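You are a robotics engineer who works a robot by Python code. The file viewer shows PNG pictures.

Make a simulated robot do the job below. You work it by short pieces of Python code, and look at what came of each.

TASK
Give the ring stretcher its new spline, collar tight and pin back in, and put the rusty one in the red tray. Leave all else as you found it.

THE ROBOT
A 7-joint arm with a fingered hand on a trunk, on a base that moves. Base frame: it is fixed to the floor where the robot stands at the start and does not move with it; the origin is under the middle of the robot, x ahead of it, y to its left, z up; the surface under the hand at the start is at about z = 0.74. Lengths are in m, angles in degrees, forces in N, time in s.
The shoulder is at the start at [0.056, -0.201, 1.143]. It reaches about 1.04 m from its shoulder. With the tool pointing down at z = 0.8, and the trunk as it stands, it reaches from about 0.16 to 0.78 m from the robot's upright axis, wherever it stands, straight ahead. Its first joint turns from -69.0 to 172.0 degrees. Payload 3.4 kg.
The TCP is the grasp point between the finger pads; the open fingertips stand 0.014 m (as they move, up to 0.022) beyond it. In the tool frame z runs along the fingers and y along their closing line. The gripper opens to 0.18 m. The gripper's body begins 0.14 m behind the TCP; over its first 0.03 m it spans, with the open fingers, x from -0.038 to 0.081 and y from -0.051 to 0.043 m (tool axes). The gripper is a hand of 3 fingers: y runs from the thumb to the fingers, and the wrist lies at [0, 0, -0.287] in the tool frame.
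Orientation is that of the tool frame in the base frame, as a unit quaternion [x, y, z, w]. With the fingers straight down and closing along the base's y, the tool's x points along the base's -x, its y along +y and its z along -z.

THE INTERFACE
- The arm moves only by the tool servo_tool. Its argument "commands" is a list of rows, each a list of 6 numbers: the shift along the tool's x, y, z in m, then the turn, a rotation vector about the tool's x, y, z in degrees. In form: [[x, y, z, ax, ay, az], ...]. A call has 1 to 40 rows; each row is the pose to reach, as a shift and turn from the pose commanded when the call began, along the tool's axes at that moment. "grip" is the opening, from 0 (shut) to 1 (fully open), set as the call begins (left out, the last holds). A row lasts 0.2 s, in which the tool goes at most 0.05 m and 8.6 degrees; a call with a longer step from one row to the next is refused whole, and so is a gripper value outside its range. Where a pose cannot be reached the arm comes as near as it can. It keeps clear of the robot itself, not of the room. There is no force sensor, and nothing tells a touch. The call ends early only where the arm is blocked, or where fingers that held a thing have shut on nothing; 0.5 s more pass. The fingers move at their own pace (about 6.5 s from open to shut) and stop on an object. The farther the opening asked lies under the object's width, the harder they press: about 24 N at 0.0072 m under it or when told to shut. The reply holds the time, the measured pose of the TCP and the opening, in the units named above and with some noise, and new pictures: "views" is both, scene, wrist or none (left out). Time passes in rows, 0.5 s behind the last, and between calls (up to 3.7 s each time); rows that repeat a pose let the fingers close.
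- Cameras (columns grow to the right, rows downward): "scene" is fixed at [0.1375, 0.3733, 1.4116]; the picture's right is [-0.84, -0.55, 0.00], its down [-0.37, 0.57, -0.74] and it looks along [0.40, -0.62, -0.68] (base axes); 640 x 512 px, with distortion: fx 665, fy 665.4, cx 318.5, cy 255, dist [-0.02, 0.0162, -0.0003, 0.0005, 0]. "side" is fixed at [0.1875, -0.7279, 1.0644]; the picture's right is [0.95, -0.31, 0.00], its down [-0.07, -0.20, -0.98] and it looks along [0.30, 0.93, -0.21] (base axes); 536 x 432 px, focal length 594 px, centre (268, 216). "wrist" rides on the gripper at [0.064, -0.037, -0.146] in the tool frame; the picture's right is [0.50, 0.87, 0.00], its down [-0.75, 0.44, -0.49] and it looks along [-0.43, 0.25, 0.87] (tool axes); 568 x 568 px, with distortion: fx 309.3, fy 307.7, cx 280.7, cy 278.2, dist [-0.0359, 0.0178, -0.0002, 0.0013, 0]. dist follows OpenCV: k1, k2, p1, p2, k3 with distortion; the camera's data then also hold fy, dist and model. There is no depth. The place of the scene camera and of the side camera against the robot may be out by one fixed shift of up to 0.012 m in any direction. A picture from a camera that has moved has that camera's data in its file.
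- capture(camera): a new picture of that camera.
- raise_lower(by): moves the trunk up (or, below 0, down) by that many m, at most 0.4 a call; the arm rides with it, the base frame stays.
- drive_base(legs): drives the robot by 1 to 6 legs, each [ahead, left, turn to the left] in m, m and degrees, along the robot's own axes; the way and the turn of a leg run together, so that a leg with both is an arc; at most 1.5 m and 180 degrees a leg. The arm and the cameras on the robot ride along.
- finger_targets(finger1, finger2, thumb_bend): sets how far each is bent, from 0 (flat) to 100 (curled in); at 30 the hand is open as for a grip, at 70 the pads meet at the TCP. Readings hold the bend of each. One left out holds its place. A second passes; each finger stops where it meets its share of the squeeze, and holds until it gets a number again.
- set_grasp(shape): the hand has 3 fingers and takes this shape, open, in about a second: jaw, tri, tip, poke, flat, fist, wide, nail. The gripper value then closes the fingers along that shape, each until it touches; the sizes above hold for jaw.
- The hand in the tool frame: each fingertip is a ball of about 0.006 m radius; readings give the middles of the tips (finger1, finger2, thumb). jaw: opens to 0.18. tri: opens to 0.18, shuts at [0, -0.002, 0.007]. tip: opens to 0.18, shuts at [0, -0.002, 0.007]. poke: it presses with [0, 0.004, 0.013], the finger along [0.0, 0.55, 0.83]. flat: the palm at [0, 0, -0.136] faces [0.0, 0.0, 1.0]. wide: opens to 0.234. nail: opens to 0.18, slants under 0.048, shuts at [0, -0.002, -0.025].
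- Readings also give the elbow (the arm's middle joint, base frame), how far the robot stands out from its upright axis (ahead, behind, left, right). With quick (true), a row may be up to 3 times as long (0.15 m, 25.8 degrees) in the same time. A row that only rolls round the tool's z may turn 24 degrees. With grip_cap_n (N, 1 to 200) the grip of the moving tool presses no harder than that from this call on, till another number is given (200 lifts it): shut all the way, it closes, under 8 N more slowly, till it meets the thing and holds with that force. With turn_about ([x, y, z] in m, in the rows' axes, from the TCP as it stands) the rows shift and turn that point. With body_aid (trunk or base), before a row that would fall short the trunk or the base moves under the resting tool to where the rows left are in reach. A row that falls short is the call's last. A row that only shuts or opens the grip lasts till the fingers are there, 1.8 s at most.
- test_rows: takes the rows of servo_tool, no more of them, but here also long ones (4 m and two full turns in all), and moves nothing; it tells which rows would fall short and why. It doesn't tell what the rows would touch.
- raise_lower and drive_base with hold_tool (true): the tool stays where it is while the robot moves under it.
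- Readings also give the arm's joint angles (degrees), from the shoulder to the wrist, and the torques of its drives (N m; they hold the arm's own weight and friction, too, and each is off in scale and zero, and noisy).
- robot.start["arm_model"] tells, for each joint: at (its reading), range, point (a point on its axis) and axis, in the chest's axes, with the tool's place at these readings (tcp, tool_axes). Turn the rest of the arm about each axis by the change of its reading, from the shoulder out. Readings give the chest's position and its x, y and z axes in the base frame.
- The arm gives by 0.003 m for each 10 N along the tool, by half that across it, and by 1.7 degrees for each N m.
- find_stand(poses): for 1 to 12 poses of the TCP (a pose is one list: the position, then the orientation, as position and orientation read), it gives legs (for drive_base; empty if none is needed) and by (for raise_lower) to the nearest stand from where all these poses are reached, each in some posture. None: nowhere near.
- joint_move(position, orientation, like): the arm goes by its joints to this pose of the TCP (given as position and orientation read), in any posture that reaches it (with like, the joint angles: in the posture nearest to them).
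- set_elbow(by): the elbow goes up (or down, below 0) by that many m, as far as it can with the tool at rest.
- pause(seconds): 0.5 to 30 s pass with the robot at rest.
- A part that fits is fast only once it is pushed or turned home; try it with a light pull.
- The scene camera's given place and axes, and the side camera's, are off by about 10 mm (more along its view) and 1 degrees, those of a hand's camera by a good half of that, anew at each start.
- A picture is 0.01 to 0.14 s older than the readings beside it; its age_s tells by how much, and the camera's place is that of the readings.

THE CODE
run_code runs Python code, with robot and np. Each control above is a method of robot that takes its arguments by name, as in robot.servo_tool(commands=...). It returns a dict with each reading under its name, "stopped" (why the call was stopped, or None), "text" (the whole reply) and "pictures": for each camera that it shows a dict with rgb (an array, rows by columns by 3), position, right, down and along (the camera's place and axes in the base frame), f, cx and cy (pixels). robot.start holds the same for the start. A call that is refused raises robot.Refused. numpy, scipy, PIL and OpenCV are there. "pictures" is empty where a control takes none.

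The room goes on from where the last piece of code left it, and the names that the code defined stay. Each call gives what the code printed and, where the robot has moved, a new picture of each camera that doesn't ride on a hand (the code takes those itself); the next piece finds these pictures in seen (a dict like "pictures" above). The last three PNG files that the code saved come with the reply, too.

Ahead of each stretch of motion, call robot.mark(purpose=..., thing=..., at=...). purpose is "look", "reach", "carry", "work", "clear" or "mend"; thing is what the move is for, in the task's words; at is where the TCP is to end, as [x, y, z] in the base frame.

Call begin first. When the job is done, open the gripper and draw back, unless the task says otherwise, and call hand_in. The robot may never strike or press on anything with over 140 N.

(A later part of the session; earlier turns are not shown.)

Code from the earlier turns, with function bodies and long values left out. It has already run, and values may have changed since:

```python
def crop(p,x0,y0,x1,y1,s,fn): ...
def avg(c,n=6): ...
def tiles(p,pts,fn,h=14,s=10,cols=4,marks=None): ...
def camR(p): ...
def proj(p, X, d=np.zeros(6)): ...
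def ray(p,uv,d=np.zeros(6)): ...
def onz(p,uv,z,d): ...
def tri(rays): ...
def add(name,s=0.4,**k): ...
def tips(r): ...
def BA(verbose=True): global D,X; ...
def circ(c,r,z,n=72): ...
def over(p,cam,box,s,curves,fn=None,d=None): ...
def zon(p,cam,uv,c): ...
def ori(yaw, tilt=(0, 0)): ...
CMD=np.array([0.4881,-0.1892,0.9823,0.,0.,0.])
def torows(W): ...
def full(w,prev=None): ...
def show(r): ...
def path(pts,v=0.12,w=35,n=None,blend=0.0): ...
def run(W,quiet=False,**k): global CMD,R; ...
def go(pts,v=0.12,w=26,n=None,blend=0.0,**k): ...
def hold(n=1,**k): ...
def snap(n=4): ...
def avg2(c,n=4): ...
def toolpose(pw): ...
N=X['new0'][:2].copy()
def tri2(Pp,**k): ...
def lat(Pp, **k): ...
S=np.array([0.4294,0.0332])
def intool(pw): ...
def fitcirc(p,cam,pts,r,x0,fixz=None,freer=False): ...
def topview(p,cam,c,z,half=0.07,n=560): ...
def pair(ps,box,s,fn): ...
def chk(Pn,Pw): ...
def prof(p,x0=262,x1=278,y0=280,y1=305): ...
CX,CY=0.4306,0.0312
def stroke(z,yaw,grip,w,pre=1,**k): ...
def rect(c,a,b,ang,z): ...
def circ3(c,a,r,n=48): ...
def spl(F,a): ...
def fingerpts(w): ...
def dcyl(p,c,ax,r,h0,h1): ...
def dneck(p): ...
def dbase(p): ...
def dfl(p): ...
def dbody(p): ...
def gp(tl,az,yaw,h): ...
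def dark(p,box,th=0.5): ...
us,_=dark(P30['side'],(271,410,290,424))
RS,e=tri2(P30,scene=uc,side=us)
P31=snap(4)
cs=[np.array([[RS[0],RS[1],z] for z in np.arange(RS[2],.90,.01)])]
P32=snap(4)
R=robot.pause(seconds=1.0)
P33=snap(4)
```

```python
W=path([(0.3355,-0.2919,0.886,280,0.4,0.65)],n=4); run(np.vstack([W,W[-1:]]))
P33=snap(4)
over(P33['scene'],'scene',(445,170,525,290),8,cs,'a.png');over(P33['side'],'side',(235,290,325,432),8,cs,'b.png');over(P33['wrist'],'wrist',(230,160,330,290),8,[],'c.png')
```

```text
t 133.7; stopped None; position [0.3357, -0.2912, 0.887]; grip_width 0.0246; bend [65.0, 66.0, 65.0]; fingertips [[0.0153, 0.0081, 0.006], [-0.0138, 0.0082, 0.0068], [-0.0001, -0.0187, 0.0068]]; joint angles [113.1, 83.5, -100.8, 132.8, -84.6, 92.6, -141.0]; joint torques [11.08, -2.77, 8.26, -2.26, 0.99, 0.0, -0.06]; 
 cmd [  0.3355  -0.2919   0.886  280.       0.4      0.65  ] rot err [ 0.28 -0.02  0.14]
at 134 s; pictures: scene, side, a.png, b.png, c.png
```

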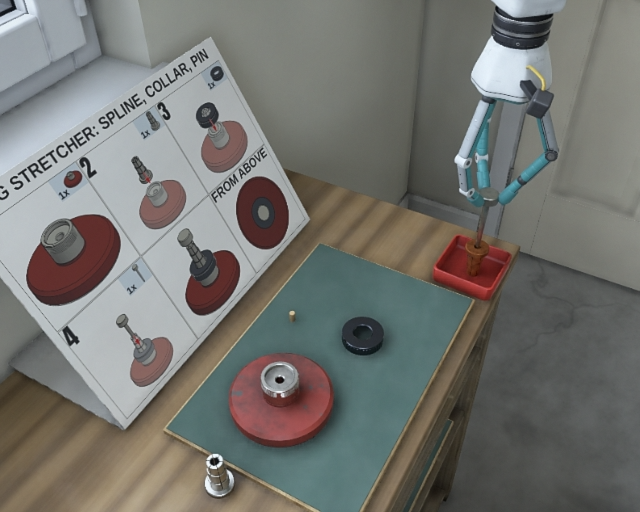

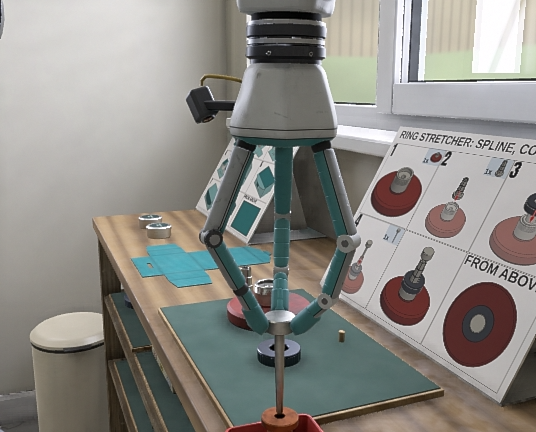

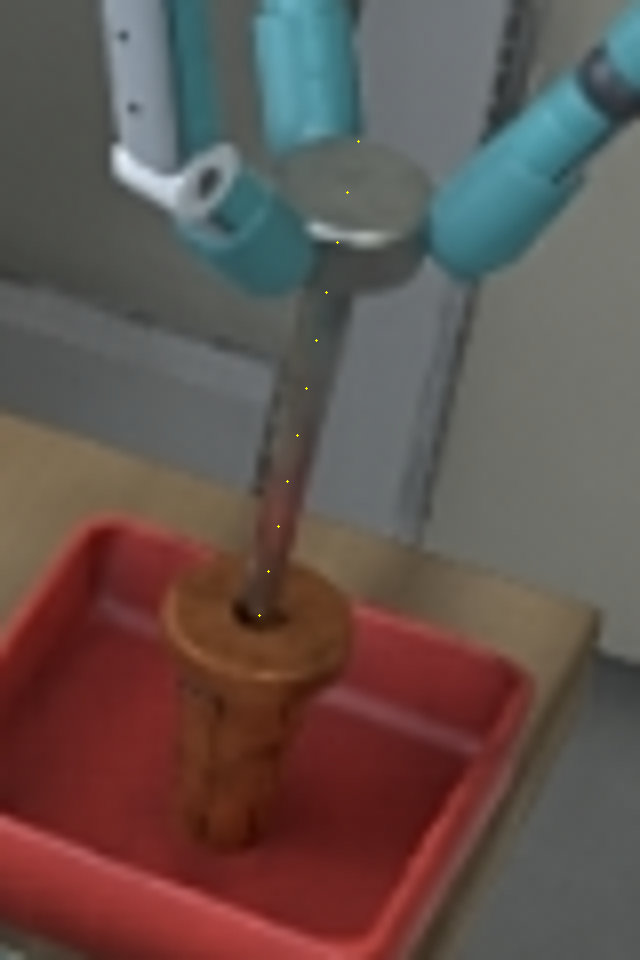

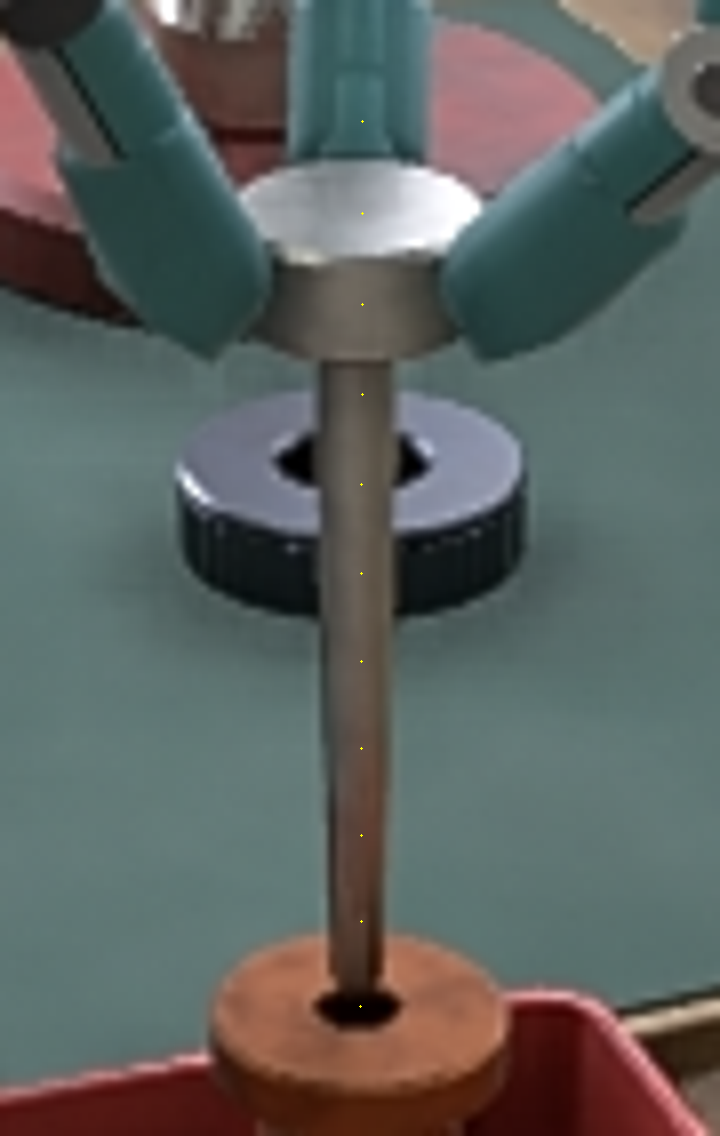

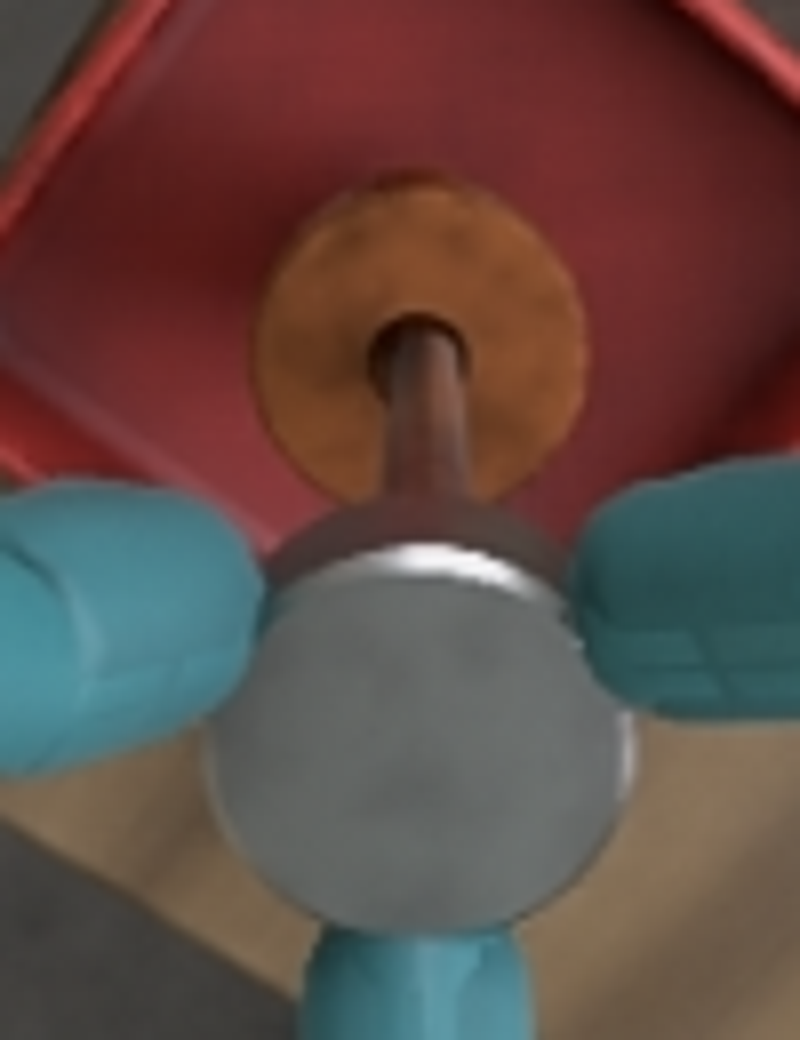

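```python
go([(0.3357,-0.2924,0.8845,280,0.15,0.65),(0.3357,-0.2924,0.864,280,0.15,0.65)],v=0.02)
P34=snap(3)
over(P34['scene'],'scene',(445,180,525,290),7,cs,'a.png');over(P34['side'],'side',(235,310,325,432),7,cs,'b.png');over(P34['wrist'],'wrist',(230,160,330,290),6,[],'c.png')
```

```text
t 135.9; stopped None; position [0.3348, -0.2914, 0.8655]; grip_width 0.0259; bend [65.0, 66.0, 64.0]; fingertips [[0.0153, 0.0081, 0.006], [-0.0138, 0.0082, 0.0068], [0.0001, -0.0185, 0.0053]]; joint angles [110.6, 83.1, -102.0, 133.1, -87.5, 90.5, -140.4]; joint torques [10.13, -2.48, 8.17, -1.84, 0.84, -0.03, -0.01]; 
 cmd [  0.3357  -0.2924   0.864  280.       0.15     0.65  ] rot err [-0.06  0.17  0.14]
at 136 s; pictures: scene, side, a.png, b.png, c.png
```

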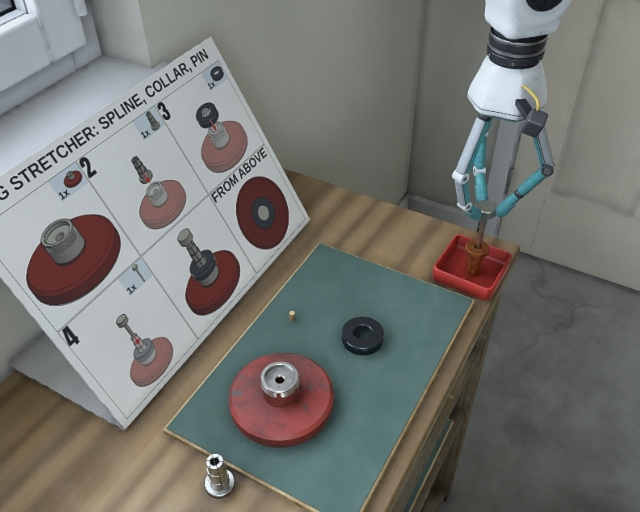

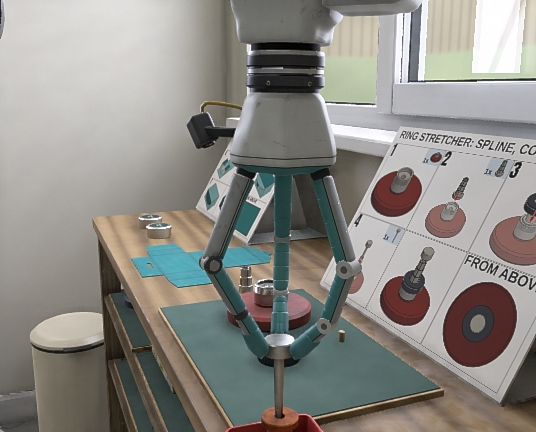

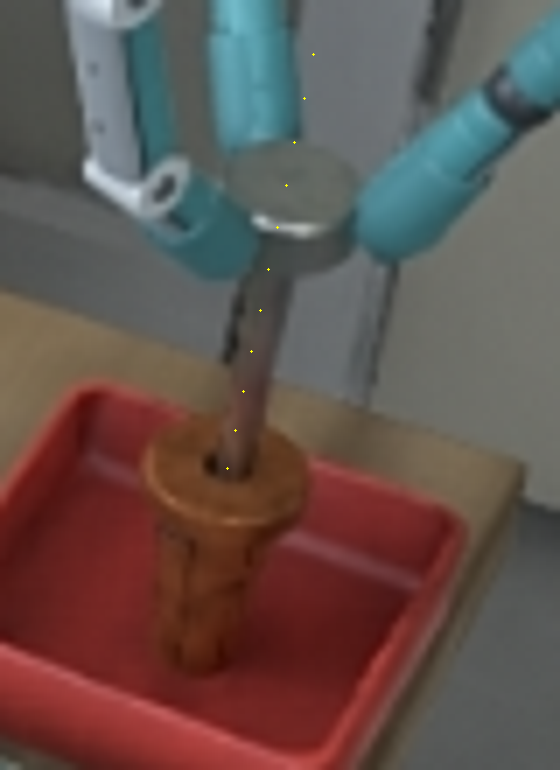

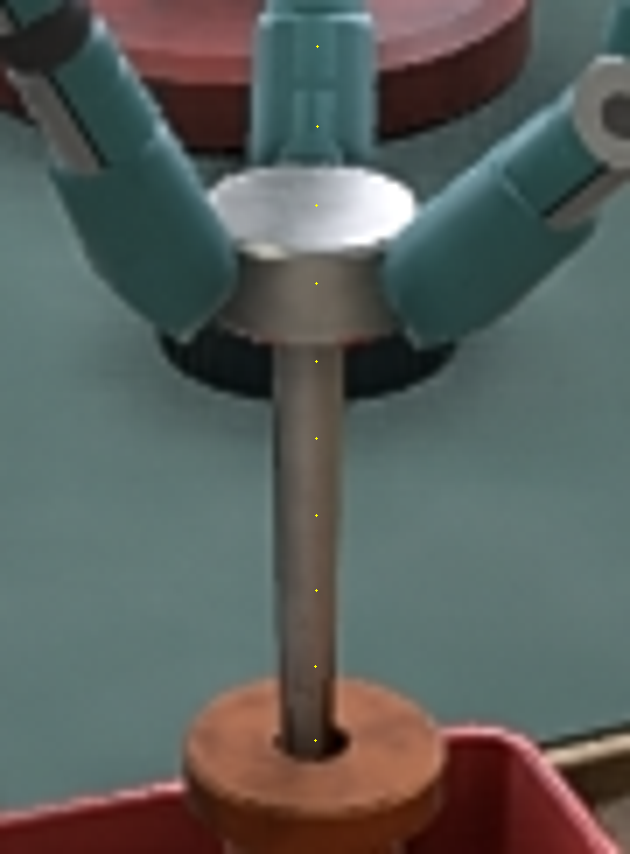

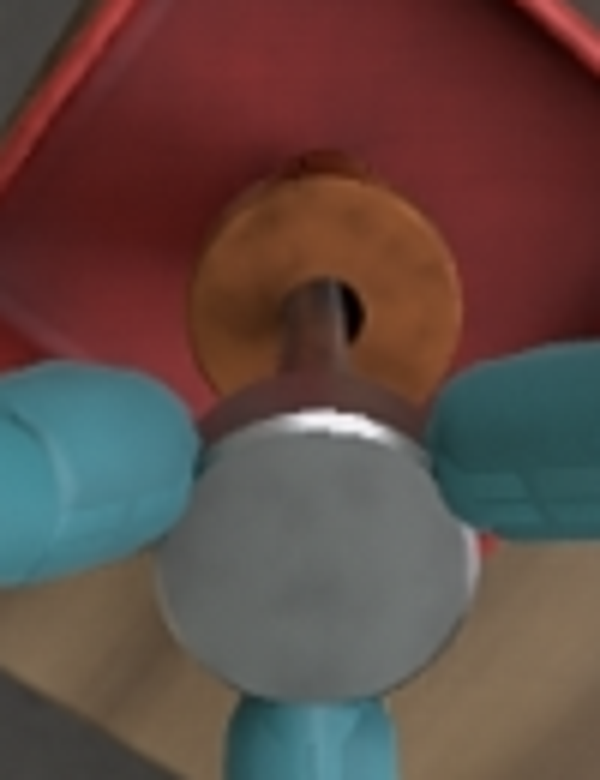

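```python
W=path([(0.3369,-0.2920,0.860),(0.3369,-0.2920,0.8358)],v=0.022); run(np.vstack([W,W[-1:]]))
P35=snap(3)
over(P35['scene'],'scene',(445,180,525,290),7,cs,'a.png');over(P35['side'],'side',(235,330,325,432),7,cs+[circ(RS,.016,RS[2])],'b.png');over(P35['wrist'],'wrist',(230,160,330,290),6,[],'c.png')
```

```text
t 138.2; stopped None; position [0.3364, -0.2909, 0.8373]; grip_width 0.0259; bend [65.0, 66.0, 64.0]; fingertips [[0.0153, 0.0081, 0.006], [-0.0138, 0.0082, 0.0068], [0.0001, -0.0185, 0.0053]]; joint angles [107.1, 82.9, -103.7, 132.8, -91.3, 87.1, -140.4]; joint torques [10.41, -2.12, 8.25, -1.62, 0.81, -0.09, 0.04]; 
 cmd [  0.3369  -0.292    0.8358 280.       0.15     0.65  ] rot err [-0.06  0.17  0.14]
at 138 s; pictures: scene, side, a.png, b.png, c.png
```

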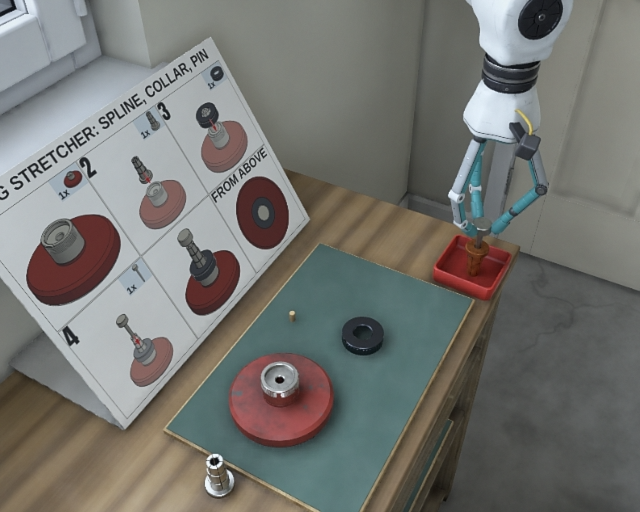

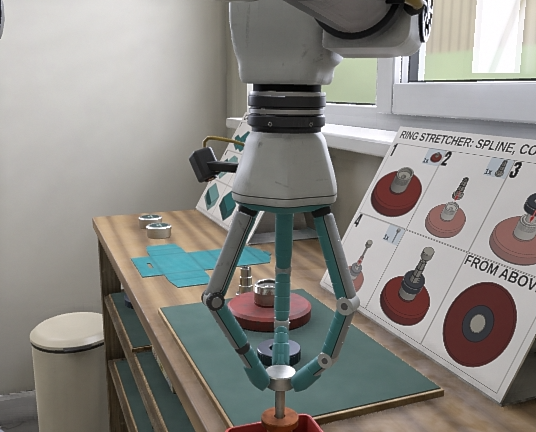

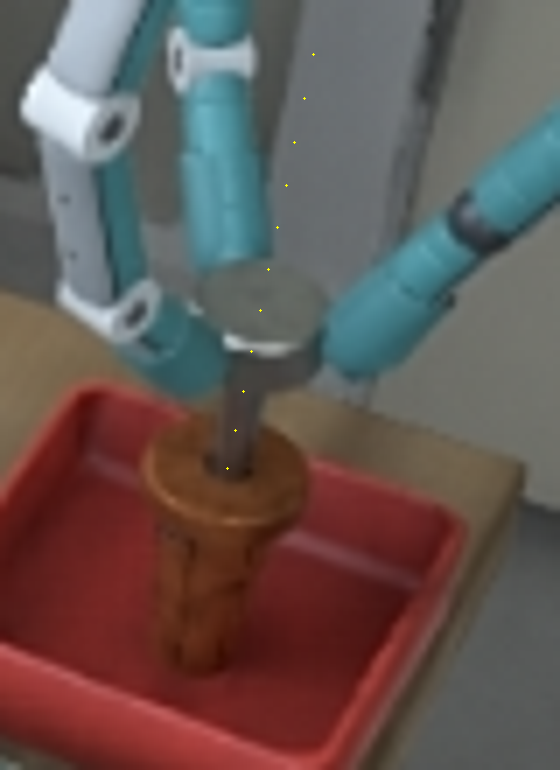

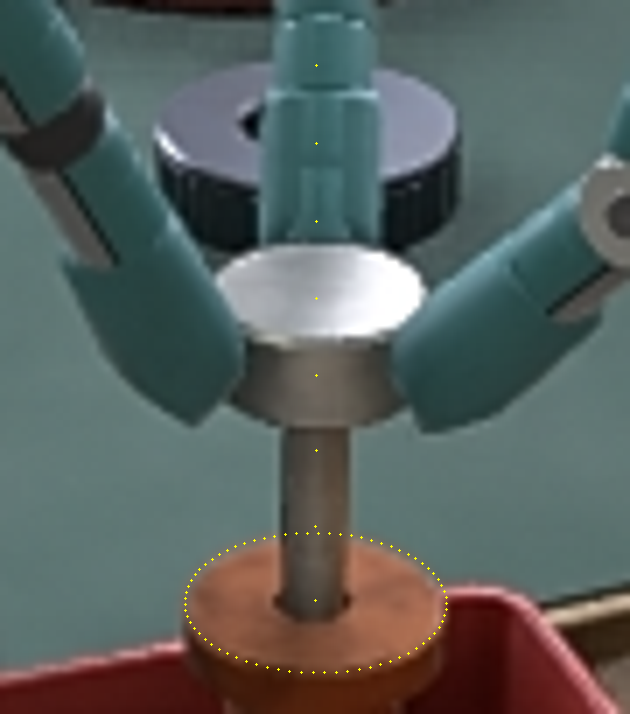

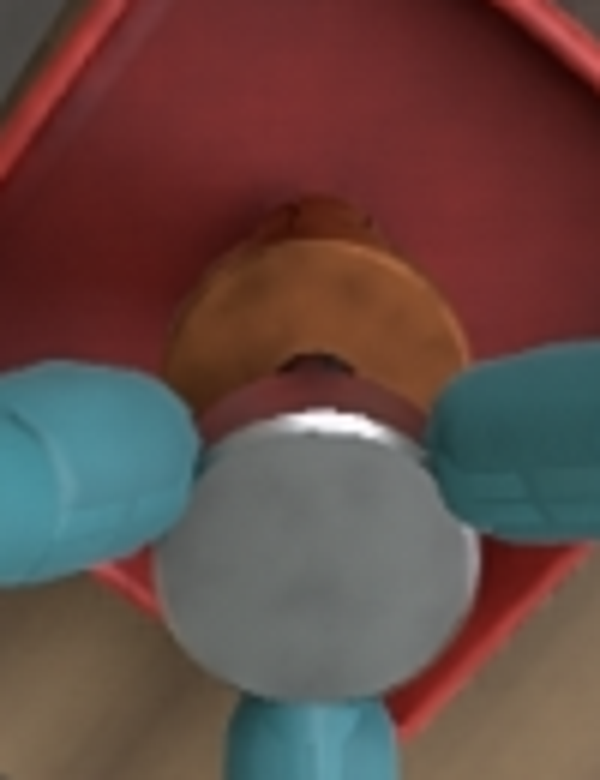

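```python
PARK2=CMD.copy()
robot.mark(purpose='clear',thing='pin',at=[0.3369,-0.292,0.88])
hold(2,grip=0.045/0.18)
P36=snap(3)
over(P36['scene'],'scene',(445,180,525,290),7,cs,'a.png');over(P36['side'],'side',(235,330,325,432),7,cs+[circ(RS,.016,RS[2])],'b.png');over(P36['wrist'],'wrist',(210,160,350,310),5,[],'c.png')
```

```text
t 139.5; stopped None; position [0.3364, -0.2908, 0.8376]; grip_width 0.046; bend [60.0, 60.0, 60.0]; fingertips [[0.0239, 0.0138, 0.0071], [-0.0246, 0.0138, 0.0071], [0.0003, -0.0272, 0.0062]]; joint angles [107.1, 82.9, -103.7, 132.8, -91.3, 87.1, -140.5]; joint torques [10.78, -0.93, 8.2, -1.47, 1.02, -0.03, 0.04]; 
 cmd [  0.3369  -0.292    0.8358 280.       0.15     0.65  ] rot err [-0.06  0.17  0.14]
at 140 s; pictures: scene, side, a.png, b.png, c.png
```

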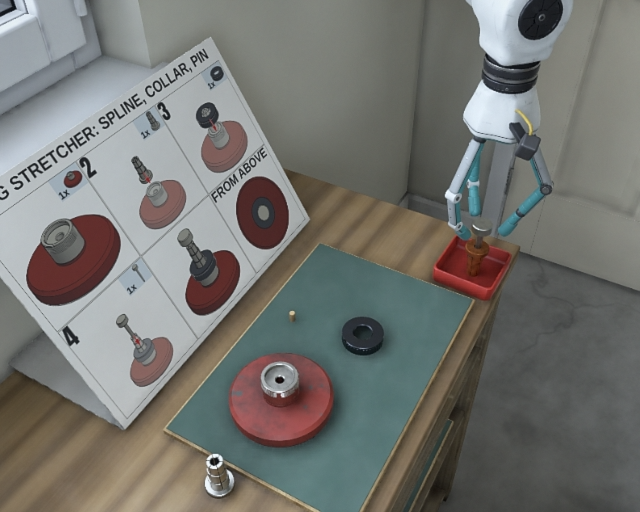

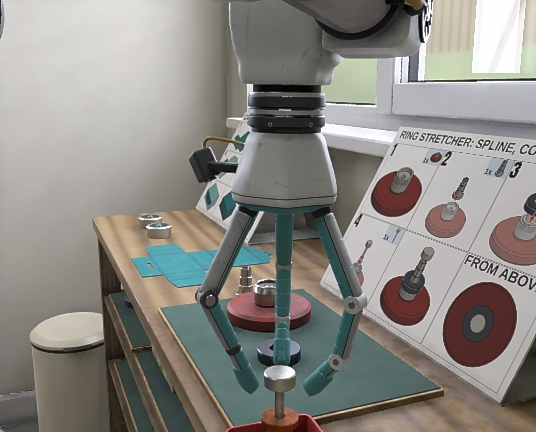

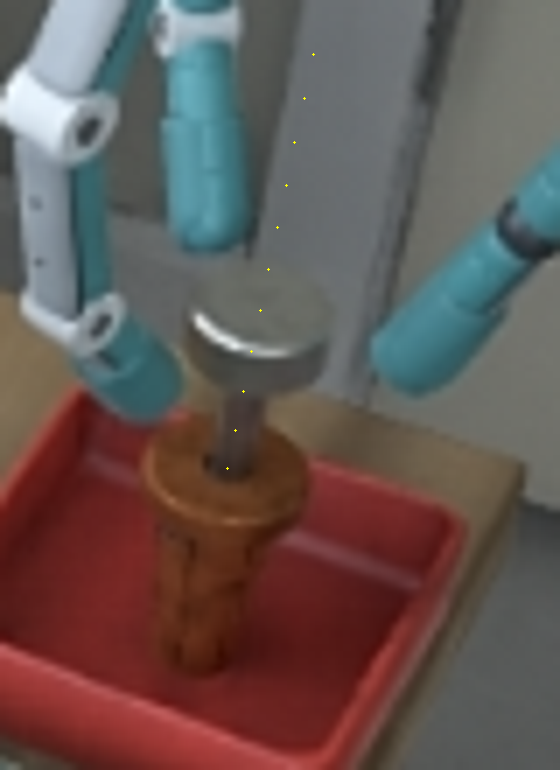

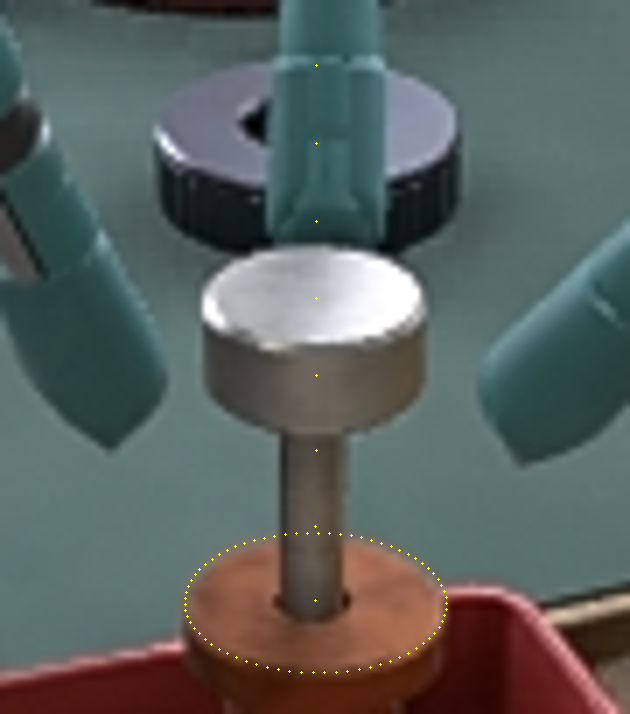

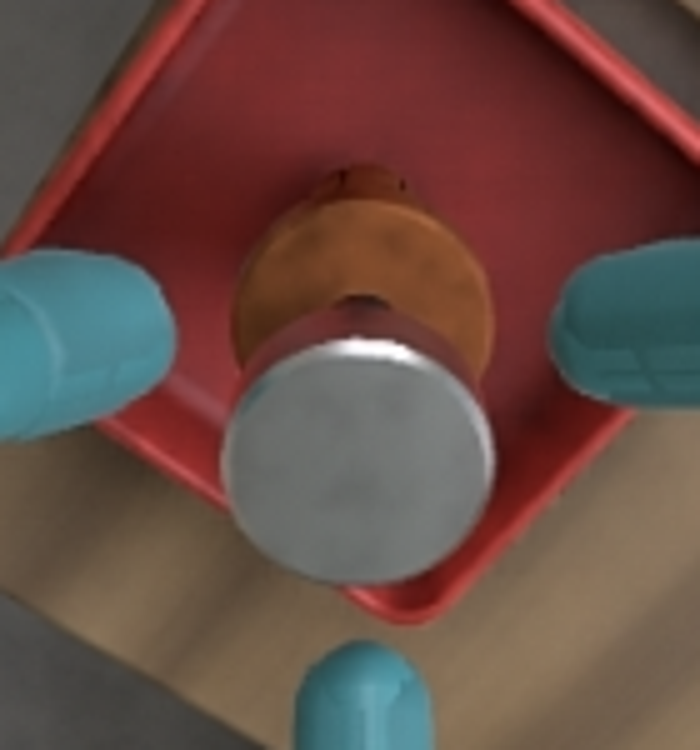

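```python
robot.mark(purpose='reach',thing='new spline',at=[0.4295,0.1457,0.774])
W=path([(0.3369,-0.292,0.895,280,0,0.3),(0.4295,0.1457,0.865,280,0,0),(0.4295,0.1457,0.774,280,0,0)],v=0.135,blend=0.011)
print(np.round(W[:7,:3],4),np.round(W[-10:,:3],4))
run(W)
P37=snap(4)
cs=[np.array([[N[0],N[1],z] for z in (.7912,.7765,.762,.7475)]),tips(R)]
over(P37['scene'],'scene',(160,410,270,512),7,cs,'a.png');over(P37['side'],'side',(205,230,295,310),9,cs,'b.png')
over(intool(P37['wrist']),'wrist',(200,170,370,330),5,[circ([0,0],.0078,-0.016),circ([0,0],.016,0.0275)],'c.png')
```

```text
[[ 0.3369 -0.292   0.8373]
 [ 0.3369 -0.292   0.8418]
 [ 0.3369 -0.292   0.849 ]
 [ 0.3369 -0.292   0.8587]
 [ 0.3369 -0.2919  0.8708]
 [ 0.3371 -0.2909  0.884 ]
 [ 0.3386 -0.2838  0.8925]] [[0.4268 0.1327 0.8652]
 [0.4291 0.144  0.8562]
 [0.4295 0.1457 0.8396]
 [0.4295 0.1457 0.8233]
 [0.4295 0.1457 0.809 ]
 [0.4295 0.1457 0.7969]
 [0.4295 0.1457 0.7872]
 [0.4295 0.1457 0.78  ]
 [0.4295 0.1457 0.7755]
 [0.4295 0.1457 0.774 ]]
t 146.9; stopped None; position [0.4293, 0.1466, 0.7744]; grip_width 0.0467; bend [60.0, 60.0, 59.0]; fingertips [[0.0239, 0.0138, 0.0071], [-0.0246, 0.0138, 0.0071], [0.0, -0.0291, 0.0072]]; joint angles [100.9, 3.6, -106.2, 91.6, -86.5, 74.2, -103.2]; joint torques [23.79, 1.11, 10.29, -2.9, 0.8, -0.1, 0.06]; 
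 cmd [  0.4295   0.1457   0.774  280.       0.       0.    ] rot err [-0.18  0.15  0.23]
at 147 s; pictures: scene, side, a.png, b.png, c.png
```

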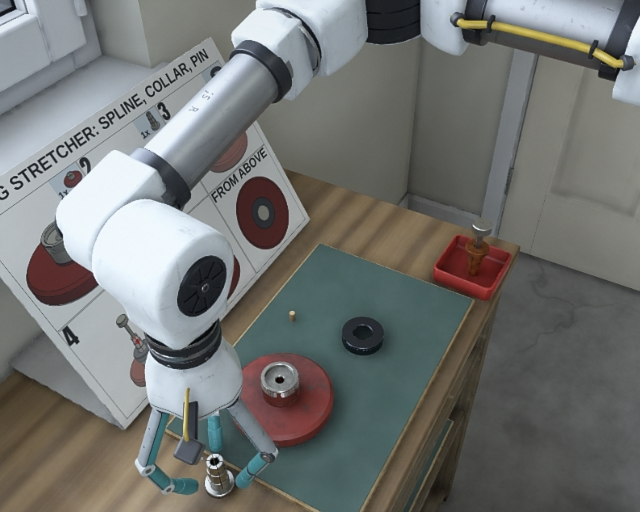

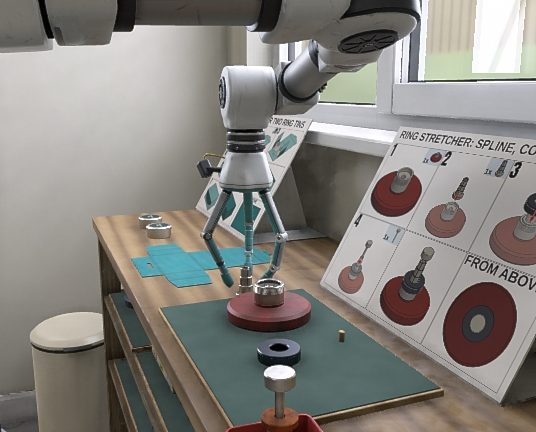

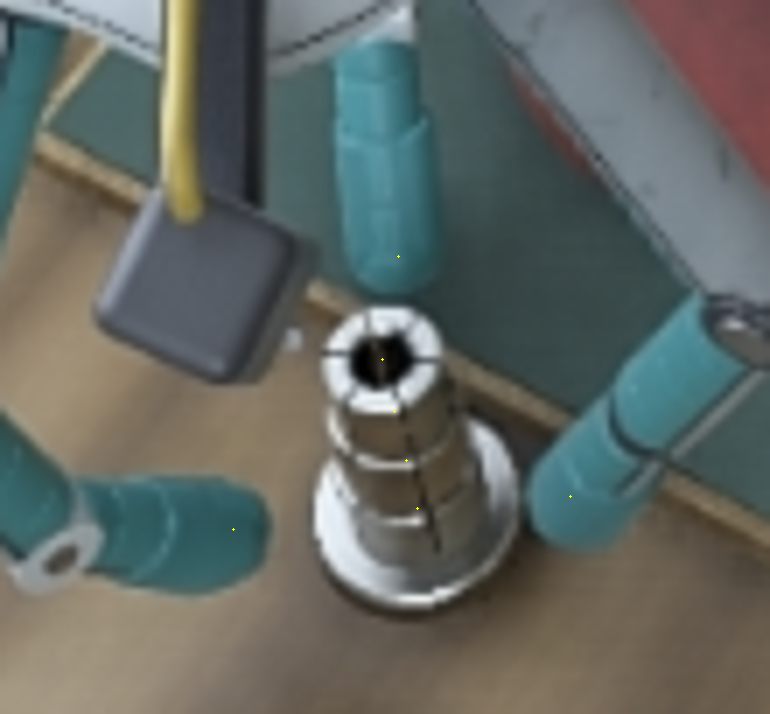

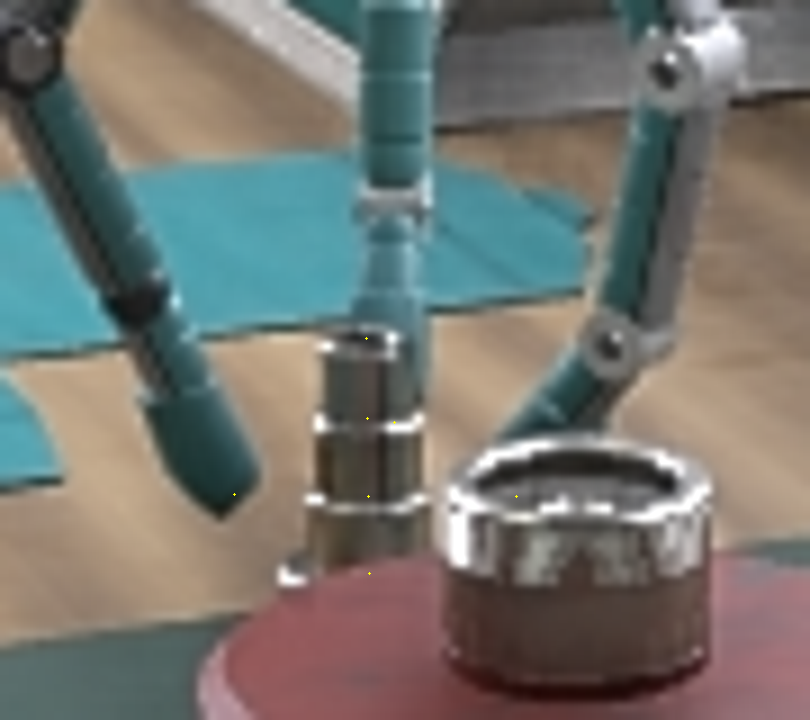

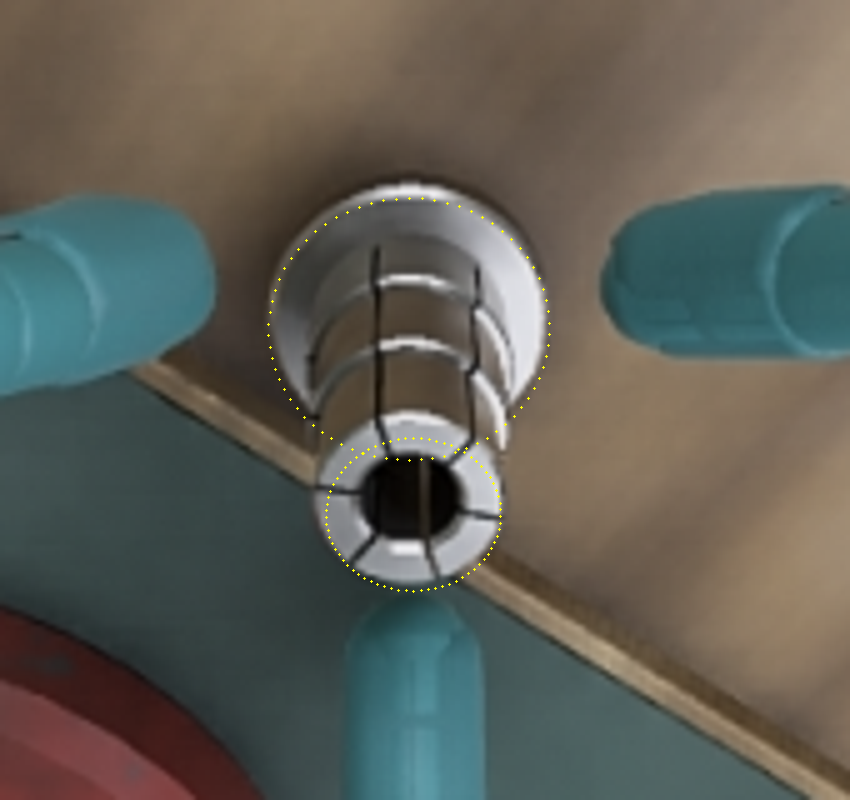

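```python
run([full((0.4286,0.1464,0.774))]*9,grip=0.0145/0.18,grip_cap_n=6.5)
P38=snap(3)
over(intool(P38['wrist']),'wrist',(200,170,370,330),5,[circ([0,0],.0083,-0.016),circ([0,0],.016,0.0275)],'c.png')
over(P38['side'],'side',(205,230,295,310),9,cs[:1],'b.png')
```

```text
t 148.9; stopped None; position [0.4268, 0.1478, 0.7746]; grip_width 0.0201; bend [67.0, 67.0, 65.0]; fingertips [[0.0121, 0.0072, 0.0064], [-0.0106, 0.0063, 0.0061], [0.0008, -0.0154, 0.0057]]; joint angles [100.8, 3.5, -106.2, 91.8, -86.6, 74.1, -103.0]; joint torques [24.98, 1.3, 10.8, -2.61, 0.95, -0.06, -0.01]; 
 cmd [  0.4286   0.1464   0.774  280.       0.       0.    ] rot err [-0.18  0.15  0.23]
at 149 s; pictures: scene, side, c.png, b.png
```

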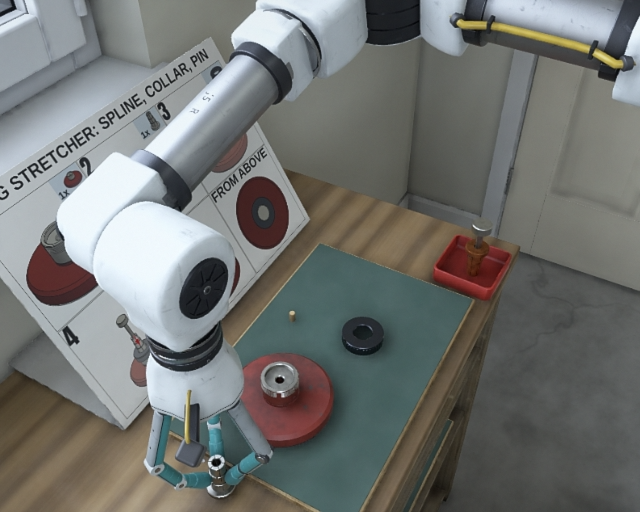

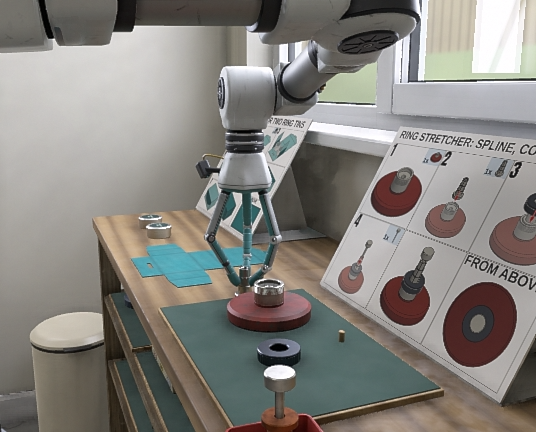

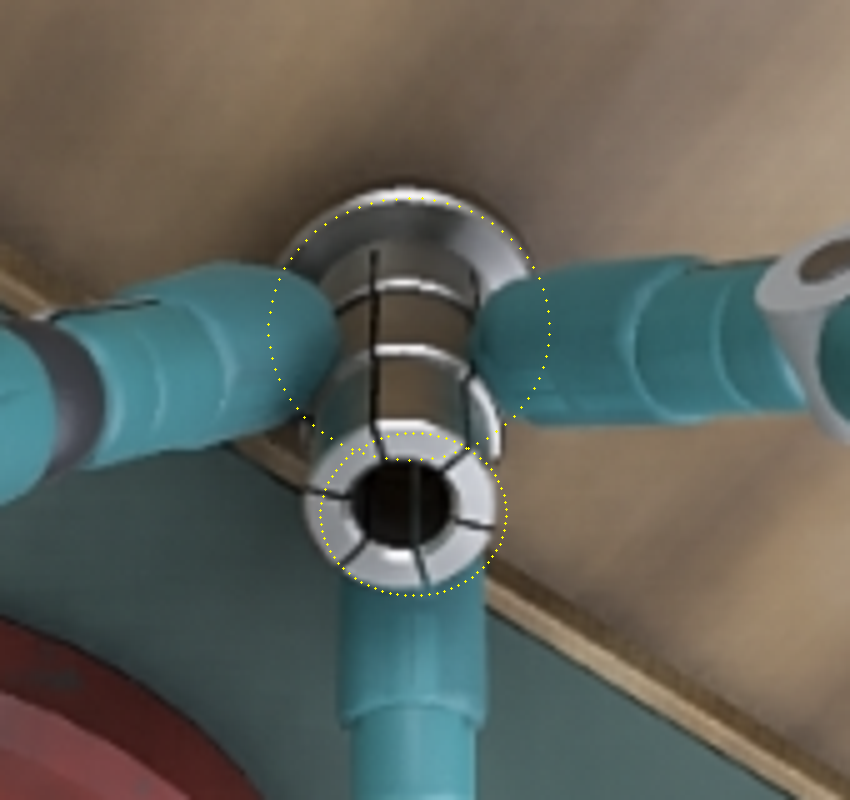

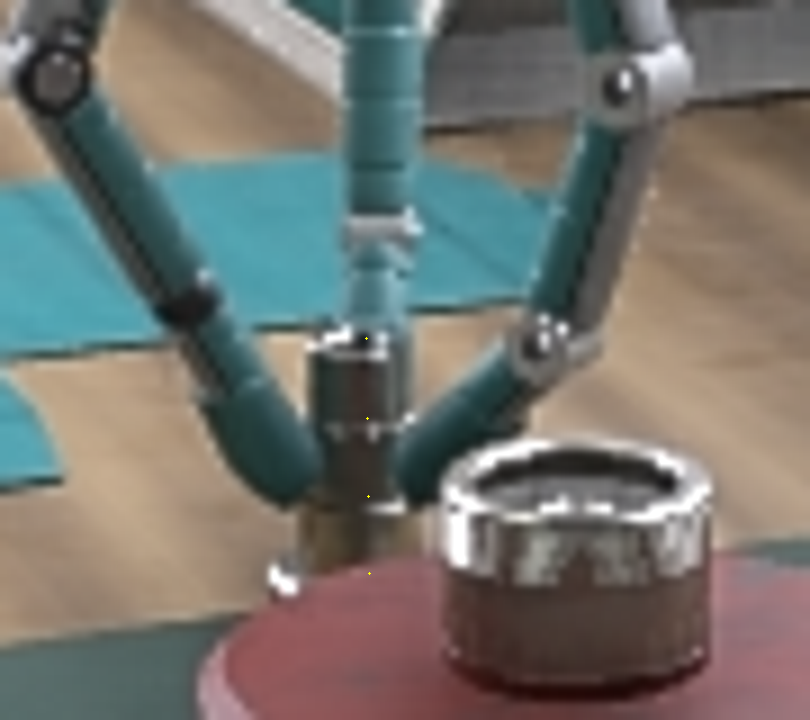

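```python
robot.mark(purpose='carry',thing='new spline',at=[CX,CY,0.828])
go([(0.4286,0.1464,0.783)],n=5)
P39=snap(3)
pair([P38['wrist'],P39['wrist']],(230,195,330,305),6,'c.png');pair([P38['side'],P39['side']],(215,240,275,305),9,'b.png')
```

```text
t 150.4; stopped None; position [0.4276, 0.1471, 0.7832]; grip_width 0.0202; bend [67.0, 67.0, 65.0]; fingertips [[0.0121, 0.0072, 0.0064], [-0.0106, 0.0063, 0.0061], [0.0008, -0.0154, 0.0057]]; joint angles [101.5, 3.8, -105.6, 92.2, -85.9, 74.8, -102.9]; joint torques [24.79, 2.25, 10.24, -2.29, 0.89, -0.11, -0.04]; 
 cmd [  0.4286   0.1464   0.783  280.       0.       0.    ] rot err [-0.18  0.15  0.23]
at 150 s; pictures: scene, side, c.png, b.png
```

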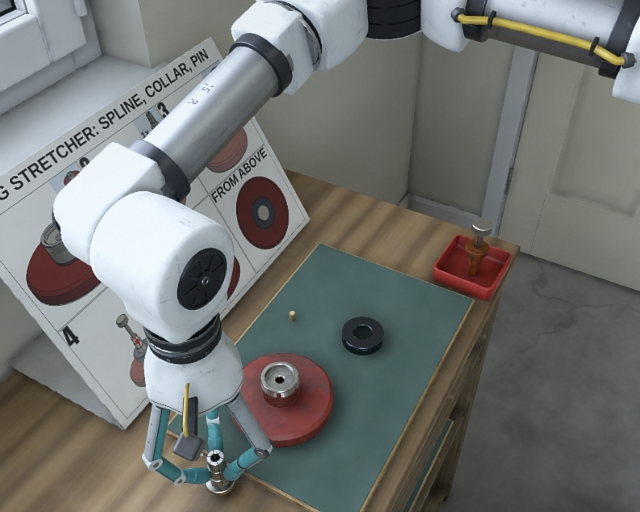

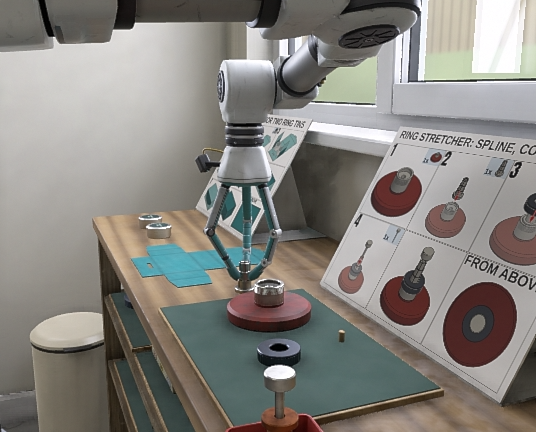

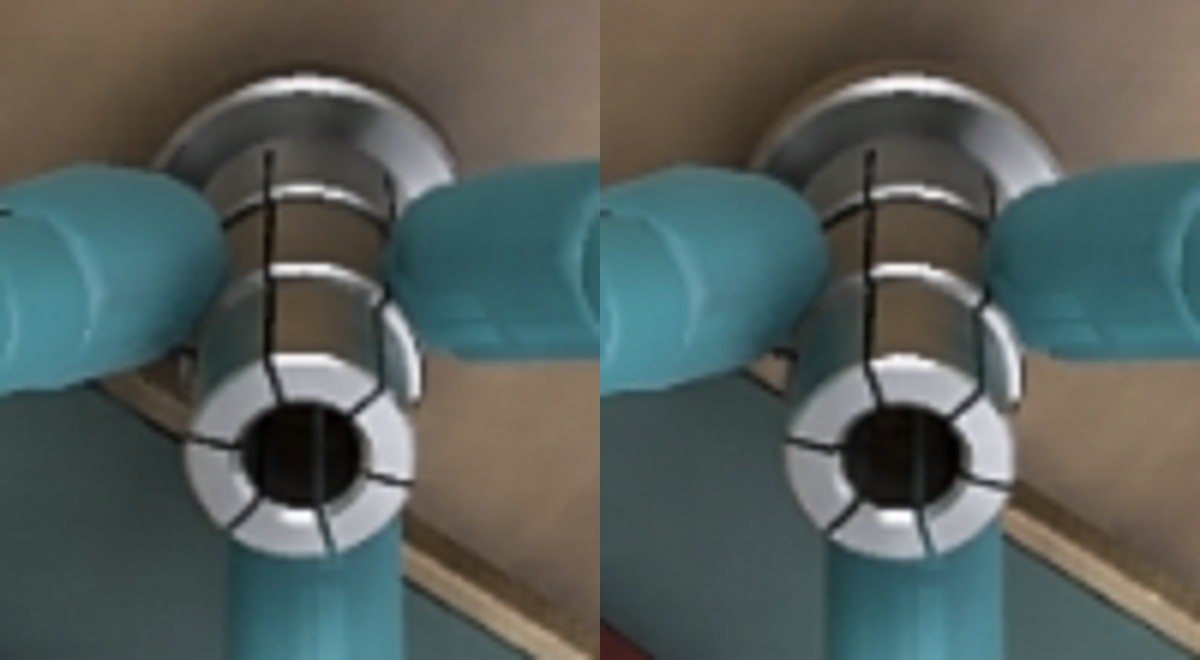

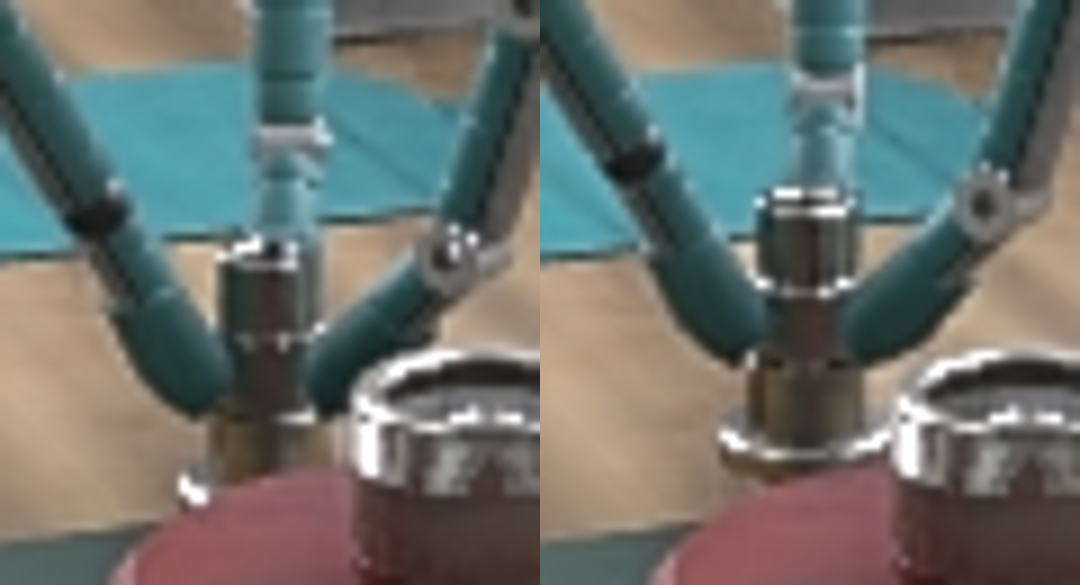

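```python
W=path([(0.4286,0.140,0.853),(0.4322,0.0313,0.858),(0.4322,0.0313,0.837)],v=0.075,blend=0.007); run(np.vstack([W,W[-1:]]))
P40=snap(4)
cs=[np.array([[S[0],S[1],z] for z in np.arange(.794,.86,.01)]),circ(S,.016,.8103),circ(S,.0083,.8542)]
over(P40['scene'],'scene',(245,335,315,410),12,cs,'a.png');over(P40['side'],'side',(235,240,305,310),12,cs,'b.png')
over(P40['wrist'],'wrist',(230,185,330,305),8,[],'c.png')
```

```text
t 155.0; stopped None; position [0.4322, 0.031, 0.8379]; grip_width 0.0201; bend [67.0, 67.0, 65.0]; fingertips [[0.0121, 0.0072, 0.0064], [-0.0104, 0.0066, 0.0072], [0.0008, -0.0154, 0.0057]]; joint angles [106.3, 21.8, -103.2, 106.7, -84.4, 78.5, -106.9]; joint torques [23.42, 2.05, 10.0, -2.57, 0.86, -0.03, -0.01]; 
 cmd [  0.4322   0.0313   0.837  280.       0.       0.    ] rot err [-0.18  0.15  0.23]
at 155 s; pictures: scene, side, a.png, b.png, c.png
```

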